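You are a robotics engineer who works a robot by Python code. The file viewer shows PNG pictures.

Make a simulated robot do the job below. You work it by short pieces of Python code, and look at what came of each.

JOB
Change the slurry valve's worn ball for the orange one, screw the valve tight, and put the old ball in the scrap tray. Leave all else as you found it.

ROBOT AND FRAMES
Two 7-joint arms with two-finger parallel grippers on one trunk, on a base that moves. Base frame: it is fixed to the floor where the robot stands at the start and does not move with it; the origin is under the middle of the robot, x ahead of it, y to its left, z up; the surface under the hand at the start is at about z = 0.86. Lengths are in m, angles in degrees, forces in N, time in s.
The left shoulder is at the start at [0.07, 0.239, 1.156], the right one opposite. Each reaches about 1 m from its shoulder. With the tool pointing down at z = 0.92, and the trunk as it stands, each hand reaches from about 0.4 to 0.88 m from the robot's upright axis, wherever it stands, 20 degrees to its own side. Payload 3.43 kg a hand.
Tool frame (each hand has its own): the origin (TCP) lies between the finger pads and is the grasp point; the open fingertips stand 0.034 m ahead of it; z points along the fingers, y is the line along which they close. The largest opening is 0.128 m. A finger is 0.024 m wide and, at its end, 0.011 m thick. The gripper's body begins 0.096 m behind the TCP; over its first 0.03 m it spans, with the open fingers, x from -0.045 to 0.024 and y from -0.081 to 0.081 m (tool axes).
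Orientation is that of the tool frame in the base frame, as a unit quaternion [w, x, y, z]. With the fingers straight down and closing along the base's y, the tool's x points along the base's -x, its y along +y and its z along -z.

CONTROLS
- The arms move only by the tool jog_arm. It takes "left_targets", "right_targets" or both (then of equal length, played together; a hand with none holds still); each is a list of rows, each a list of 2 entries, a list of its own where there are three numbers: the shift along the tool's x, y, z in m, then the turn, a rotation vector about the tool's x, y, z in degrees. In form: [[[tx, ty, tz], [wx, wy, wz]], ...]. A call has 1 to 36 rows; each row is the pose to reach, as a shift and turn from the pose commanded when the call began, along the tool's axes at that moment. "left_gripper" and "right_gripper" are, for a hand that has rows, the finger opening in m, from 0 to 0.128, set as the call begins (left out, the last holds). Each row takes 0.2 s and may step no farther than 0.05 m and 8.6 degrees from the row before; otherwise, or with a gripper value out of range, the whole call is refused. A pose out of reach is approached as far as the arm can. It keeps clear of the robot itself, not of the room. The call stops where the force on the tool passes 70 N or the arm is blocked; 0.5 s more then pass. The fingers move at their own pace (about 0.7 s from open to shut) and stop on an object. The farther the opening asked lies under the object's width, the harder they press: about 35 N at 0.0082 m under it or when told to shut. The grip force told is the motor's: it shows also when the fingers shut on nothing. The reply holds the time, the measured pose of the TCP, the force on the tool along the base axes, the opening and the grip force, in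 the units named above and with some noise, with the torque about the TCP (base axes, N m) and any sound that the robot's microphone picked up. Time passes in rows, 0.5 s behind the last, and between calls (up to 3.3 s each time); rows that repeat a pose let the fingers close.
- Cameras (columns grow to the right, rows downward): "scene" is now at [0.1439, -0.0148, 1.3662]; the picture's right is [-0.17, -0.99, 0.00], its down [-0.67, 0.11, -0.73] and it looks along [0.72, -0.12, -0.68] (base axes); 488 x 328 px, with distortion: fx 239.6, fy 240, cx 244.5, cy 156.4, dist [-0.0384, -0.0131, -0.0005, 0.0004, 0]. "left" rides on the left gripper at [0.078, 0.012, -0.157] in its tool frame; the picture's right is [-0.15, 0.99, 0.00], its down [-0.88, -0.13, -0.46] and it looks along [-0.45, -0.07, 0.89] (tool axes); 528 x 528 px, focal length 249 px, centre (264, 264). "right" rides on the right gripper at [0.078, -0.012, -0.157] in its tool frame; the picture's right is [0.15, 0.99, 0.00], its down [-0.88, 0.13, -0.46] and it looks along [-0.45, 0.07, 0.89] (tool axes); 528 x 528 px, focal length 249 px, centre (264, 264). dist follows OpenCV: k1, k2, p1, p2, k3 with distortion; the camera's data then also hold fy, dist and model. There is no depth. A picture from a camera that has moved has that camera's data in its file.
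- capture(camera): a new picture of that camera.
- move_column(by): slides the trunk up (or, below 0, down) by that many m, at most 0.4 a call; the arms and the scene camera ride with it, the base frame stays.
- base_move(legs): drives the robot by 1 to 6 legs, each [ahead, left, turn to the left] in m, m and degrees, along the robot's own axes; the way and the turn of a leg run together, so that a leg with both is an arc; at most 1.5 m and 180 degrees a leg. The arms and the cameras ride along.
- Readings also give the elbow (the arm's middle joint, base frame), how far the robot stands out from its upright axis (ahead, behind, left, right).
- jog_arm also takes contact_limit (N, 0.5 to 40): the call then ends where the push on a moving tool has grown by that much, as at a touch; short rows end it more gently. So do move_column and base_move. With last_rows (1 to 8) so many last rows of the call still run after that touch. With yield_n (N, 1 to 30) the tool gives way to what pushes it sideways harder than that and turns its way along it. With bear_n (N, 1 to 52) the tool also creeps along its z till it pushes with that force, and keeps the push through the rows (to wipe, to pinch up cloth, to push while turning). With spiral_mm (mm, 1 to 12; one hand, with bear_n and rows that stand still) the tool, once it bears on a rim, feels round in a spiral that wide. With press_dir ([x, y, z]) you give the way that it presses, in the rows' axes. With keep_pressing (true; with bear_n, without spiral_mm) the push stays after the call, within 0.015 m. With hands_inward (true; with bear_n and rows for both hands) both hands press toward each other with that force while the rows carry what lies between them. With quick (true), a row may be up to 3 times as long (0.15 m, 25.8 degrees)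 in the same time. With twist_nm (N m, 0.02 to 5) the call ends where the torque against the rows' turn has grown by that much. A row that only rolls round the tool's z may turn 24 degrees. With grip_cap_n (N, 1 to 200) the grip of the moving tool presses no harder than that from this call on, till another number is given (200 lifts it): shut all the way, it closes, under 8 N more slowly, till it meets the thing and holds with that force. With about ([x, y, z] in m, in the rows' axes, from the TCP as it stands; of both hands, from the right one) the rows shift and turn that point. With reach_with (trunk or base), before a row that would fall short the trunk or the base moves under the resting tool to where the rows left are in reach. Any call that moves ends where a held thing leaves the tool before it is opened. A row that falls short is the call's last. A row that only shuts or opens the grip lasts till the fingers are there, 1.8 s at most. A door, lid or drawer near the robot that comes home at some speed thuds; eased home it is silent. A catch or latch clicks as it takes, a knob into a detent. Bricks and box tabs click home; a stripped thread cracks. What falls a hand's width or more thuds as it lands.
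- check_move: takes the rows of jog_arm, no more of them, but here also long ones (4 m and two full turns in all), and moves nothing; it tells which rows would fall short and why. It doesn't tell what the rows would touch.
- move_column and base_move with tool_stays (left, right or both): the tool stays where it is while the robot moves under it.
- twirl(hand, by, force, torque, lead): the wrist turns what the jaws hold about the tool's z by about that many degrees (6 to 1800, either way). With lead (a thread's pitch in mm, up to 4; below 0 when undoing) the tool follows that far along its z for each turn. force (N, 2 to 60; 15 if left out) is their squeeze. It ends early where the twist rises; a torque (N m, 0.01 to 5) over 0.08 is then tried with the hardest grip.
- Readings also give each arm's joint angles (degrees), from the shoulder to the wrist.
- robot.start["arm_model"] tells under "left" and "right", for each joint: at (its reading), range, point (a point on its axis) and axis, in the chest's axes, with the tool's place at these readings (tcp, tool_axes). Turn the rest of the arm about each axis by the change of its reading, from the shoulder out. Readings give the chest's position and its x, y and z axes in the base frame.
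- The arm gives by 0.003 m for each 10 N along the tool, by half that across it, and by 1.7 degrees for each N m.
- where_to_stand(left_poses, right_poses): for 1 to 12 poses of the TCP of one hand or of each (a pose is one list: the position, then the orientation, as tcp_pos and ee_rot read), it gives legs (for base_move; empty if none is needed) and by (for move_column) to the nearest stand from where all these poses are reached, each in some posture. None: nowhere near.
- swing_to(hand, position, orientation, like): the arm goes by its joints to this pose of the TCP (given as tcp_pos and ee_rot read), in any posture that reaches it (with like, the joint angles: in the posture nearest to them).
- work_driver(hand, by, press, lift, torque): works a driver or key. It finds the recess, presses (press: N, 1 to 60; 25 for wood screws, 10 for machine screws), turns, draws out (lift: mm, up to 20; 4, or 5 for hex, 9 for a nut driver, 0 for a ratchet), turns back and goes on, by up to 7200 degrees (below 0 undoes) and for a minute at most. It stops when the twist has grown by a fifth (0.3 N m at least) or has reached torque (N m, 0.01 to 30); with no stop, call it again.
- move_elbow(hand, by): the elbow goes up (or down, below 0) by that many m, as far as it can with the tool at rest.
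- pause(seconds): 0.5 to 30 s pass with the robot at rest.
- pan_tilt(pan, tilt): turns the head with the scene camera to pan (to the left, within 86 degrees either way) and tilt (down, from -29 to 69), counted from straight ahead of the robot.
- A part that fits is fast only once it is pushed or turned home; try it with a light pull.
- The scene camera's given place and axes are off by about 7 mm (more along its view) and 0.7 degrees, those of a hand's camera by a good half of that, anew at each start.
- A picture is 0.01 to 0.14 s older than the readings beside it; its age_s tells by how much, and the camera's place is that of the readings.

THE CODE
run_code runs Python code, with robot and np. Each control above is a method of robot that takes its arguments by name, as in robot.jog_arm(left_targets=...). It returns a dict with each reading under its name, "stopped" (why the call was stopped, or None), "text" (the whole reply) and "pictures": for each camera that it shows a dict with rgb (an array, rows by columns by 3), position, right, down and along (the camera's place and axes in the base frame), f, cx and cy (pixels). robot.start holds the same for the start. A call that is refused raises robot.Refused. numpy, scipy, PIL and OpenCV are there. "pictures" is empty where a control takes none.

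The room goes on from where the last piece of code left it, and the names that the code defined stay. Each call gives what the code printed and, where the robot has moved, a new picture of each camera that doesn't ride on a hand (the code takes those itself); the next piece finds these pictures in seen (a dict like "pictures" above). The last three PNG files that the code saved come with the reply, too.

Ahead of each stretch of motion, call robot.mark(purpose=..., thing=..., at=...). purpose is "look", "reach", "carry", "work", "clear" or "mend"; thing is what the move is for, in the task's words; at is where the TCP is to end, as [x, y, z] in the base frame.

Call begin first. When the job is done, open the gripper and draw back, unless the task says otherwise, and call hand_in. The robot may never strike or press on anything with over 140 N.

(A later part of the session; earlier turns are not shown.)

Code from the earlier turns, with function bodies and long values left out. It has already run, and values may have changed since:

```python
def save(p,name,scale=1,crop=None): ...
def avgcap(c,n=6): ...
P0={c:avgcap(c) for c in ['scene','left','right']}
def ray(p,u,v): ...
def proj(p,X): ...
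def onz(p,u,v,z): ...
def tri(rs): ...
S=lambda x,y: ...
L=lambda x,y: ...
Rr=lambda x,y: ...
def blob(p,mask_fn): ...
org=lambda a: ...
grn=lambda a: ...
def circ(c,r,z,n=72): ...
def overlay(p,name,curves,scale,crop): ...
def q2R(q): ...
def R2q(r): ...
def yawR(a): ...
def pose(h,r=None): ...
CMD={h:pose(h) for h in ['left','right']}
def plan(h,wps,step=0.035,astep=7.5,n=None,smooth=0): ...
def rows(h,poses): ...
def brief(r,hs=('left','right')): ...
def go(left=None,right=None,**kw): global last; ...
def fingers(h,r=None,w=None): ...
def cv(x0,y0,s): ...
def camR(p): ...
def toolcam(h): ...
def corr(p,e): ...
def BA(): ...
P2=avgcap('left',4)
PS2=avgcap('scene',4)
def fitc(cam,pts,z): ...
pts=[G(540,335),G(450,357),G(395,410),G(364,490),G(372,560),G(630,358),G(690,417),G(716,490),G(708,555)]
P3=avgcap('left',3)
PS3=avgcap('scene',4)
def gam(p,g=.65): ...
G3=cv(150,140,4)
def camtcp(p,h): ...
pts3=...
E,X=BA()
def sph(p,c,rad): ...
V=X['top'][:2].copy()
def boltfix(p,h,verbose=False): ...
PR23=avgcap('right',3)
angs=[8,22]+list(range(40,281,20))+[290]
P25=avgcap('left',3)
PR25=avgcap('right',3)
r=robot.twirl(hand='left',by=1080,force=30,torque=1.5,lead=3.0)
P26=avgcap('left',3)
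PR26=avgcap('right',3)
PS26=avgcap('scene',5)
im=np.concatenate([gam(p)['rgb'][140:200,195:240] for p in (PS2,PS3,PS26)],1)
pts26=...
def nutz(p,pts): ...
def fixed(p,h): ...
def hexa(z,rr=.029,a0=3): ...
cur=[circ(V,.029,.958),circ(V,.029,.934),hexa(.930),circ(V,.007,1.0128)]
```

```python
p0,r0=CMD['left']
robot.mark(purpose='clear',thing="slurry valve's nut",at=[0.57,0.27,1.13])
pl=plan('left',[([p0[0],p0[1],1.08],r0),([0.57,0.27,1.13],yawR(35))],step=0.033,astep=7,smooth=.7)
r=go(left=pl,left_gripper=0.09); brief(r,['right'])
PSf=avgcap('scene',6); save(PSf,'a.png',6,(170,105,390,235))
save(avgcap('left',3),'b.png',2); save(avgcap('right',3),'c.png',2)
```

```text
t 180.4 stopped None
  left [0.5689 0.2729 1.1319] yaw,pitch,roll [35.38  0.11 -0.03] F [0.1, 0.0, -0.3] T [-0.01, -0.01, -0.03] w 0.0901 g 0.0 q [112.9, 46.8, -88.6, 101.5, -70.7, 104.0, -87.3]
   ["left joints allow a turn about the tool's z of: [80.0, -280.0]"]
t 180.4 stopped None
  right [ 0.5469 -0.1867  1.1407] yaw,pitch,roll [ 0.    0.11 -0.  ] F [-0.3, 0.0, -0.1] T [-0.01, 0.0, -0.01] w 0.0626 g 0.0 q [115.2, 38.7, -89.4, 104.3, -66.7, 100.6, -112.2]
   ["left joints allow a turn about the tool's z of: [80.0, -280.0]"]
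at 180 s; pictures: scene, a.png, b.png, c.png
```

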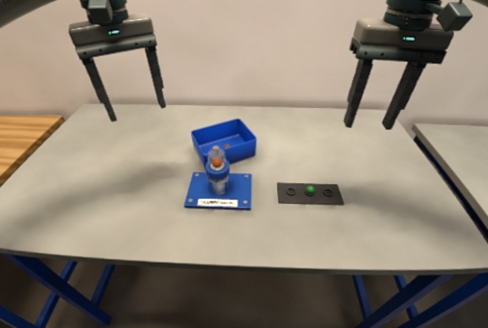

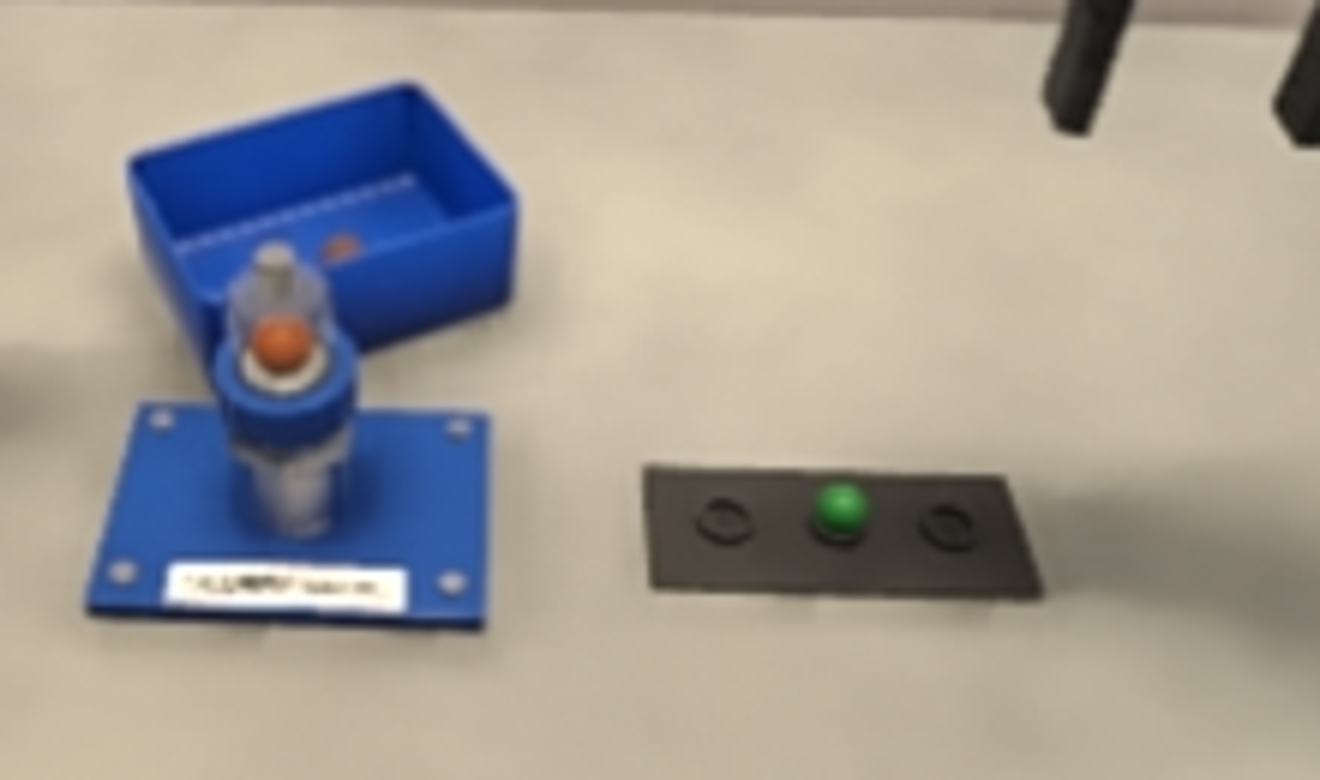

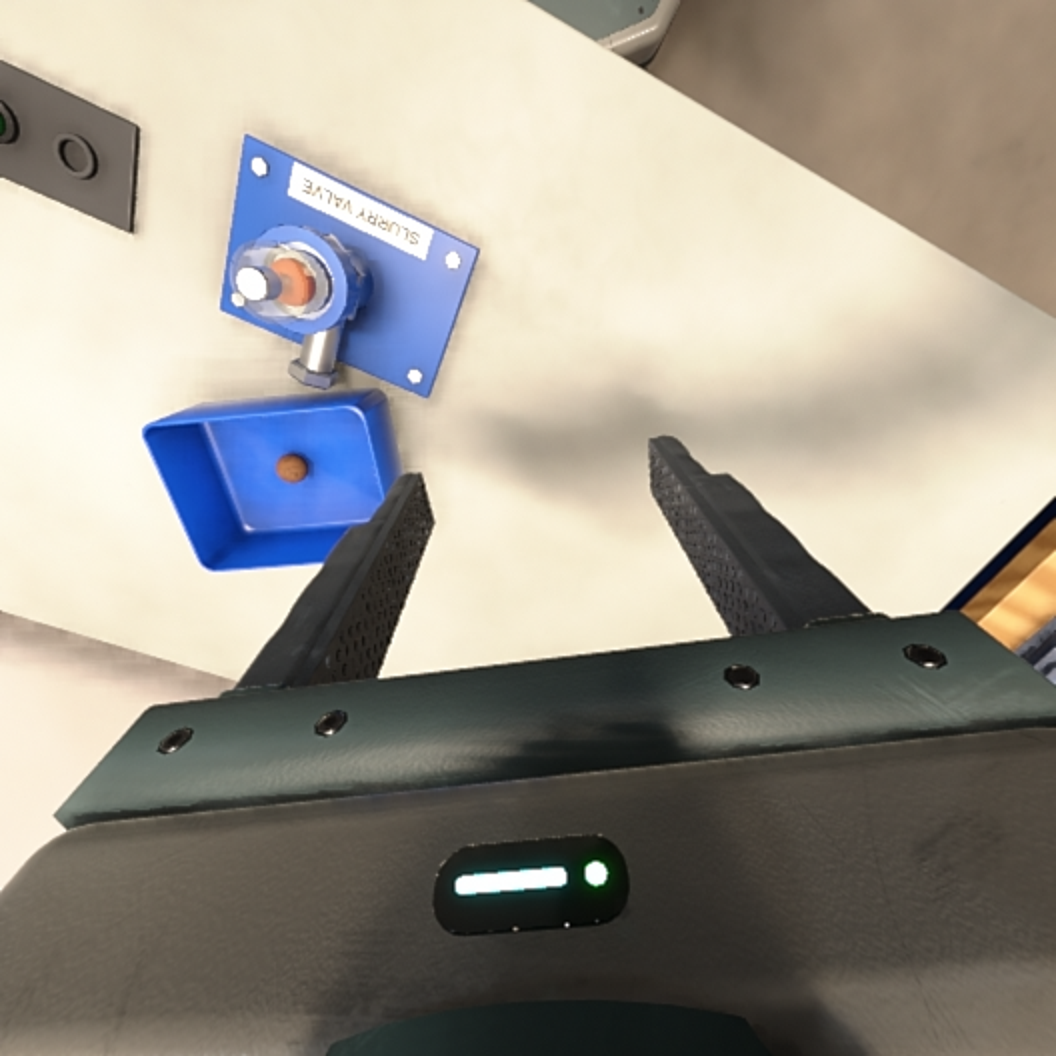

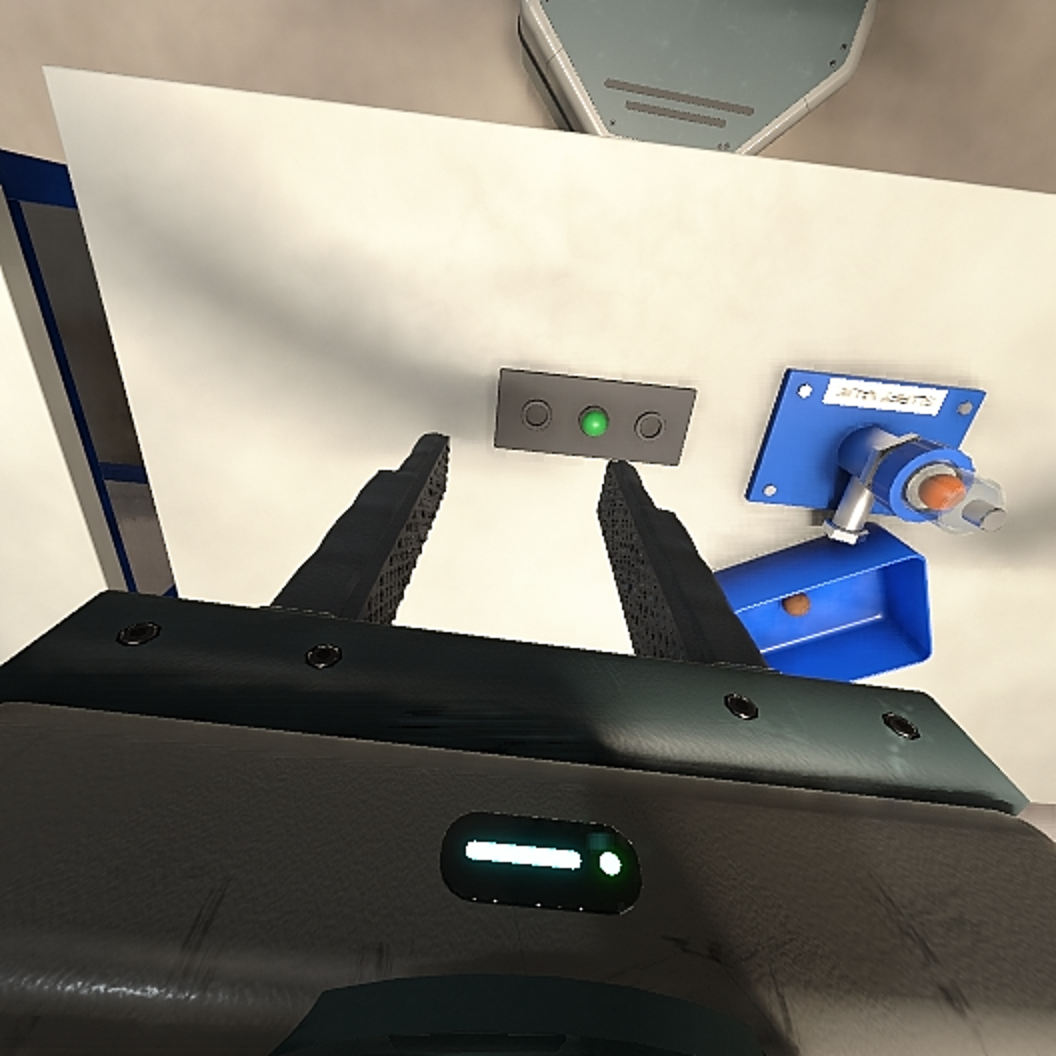

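Request:
hand_in()

```text
Handed in.
```

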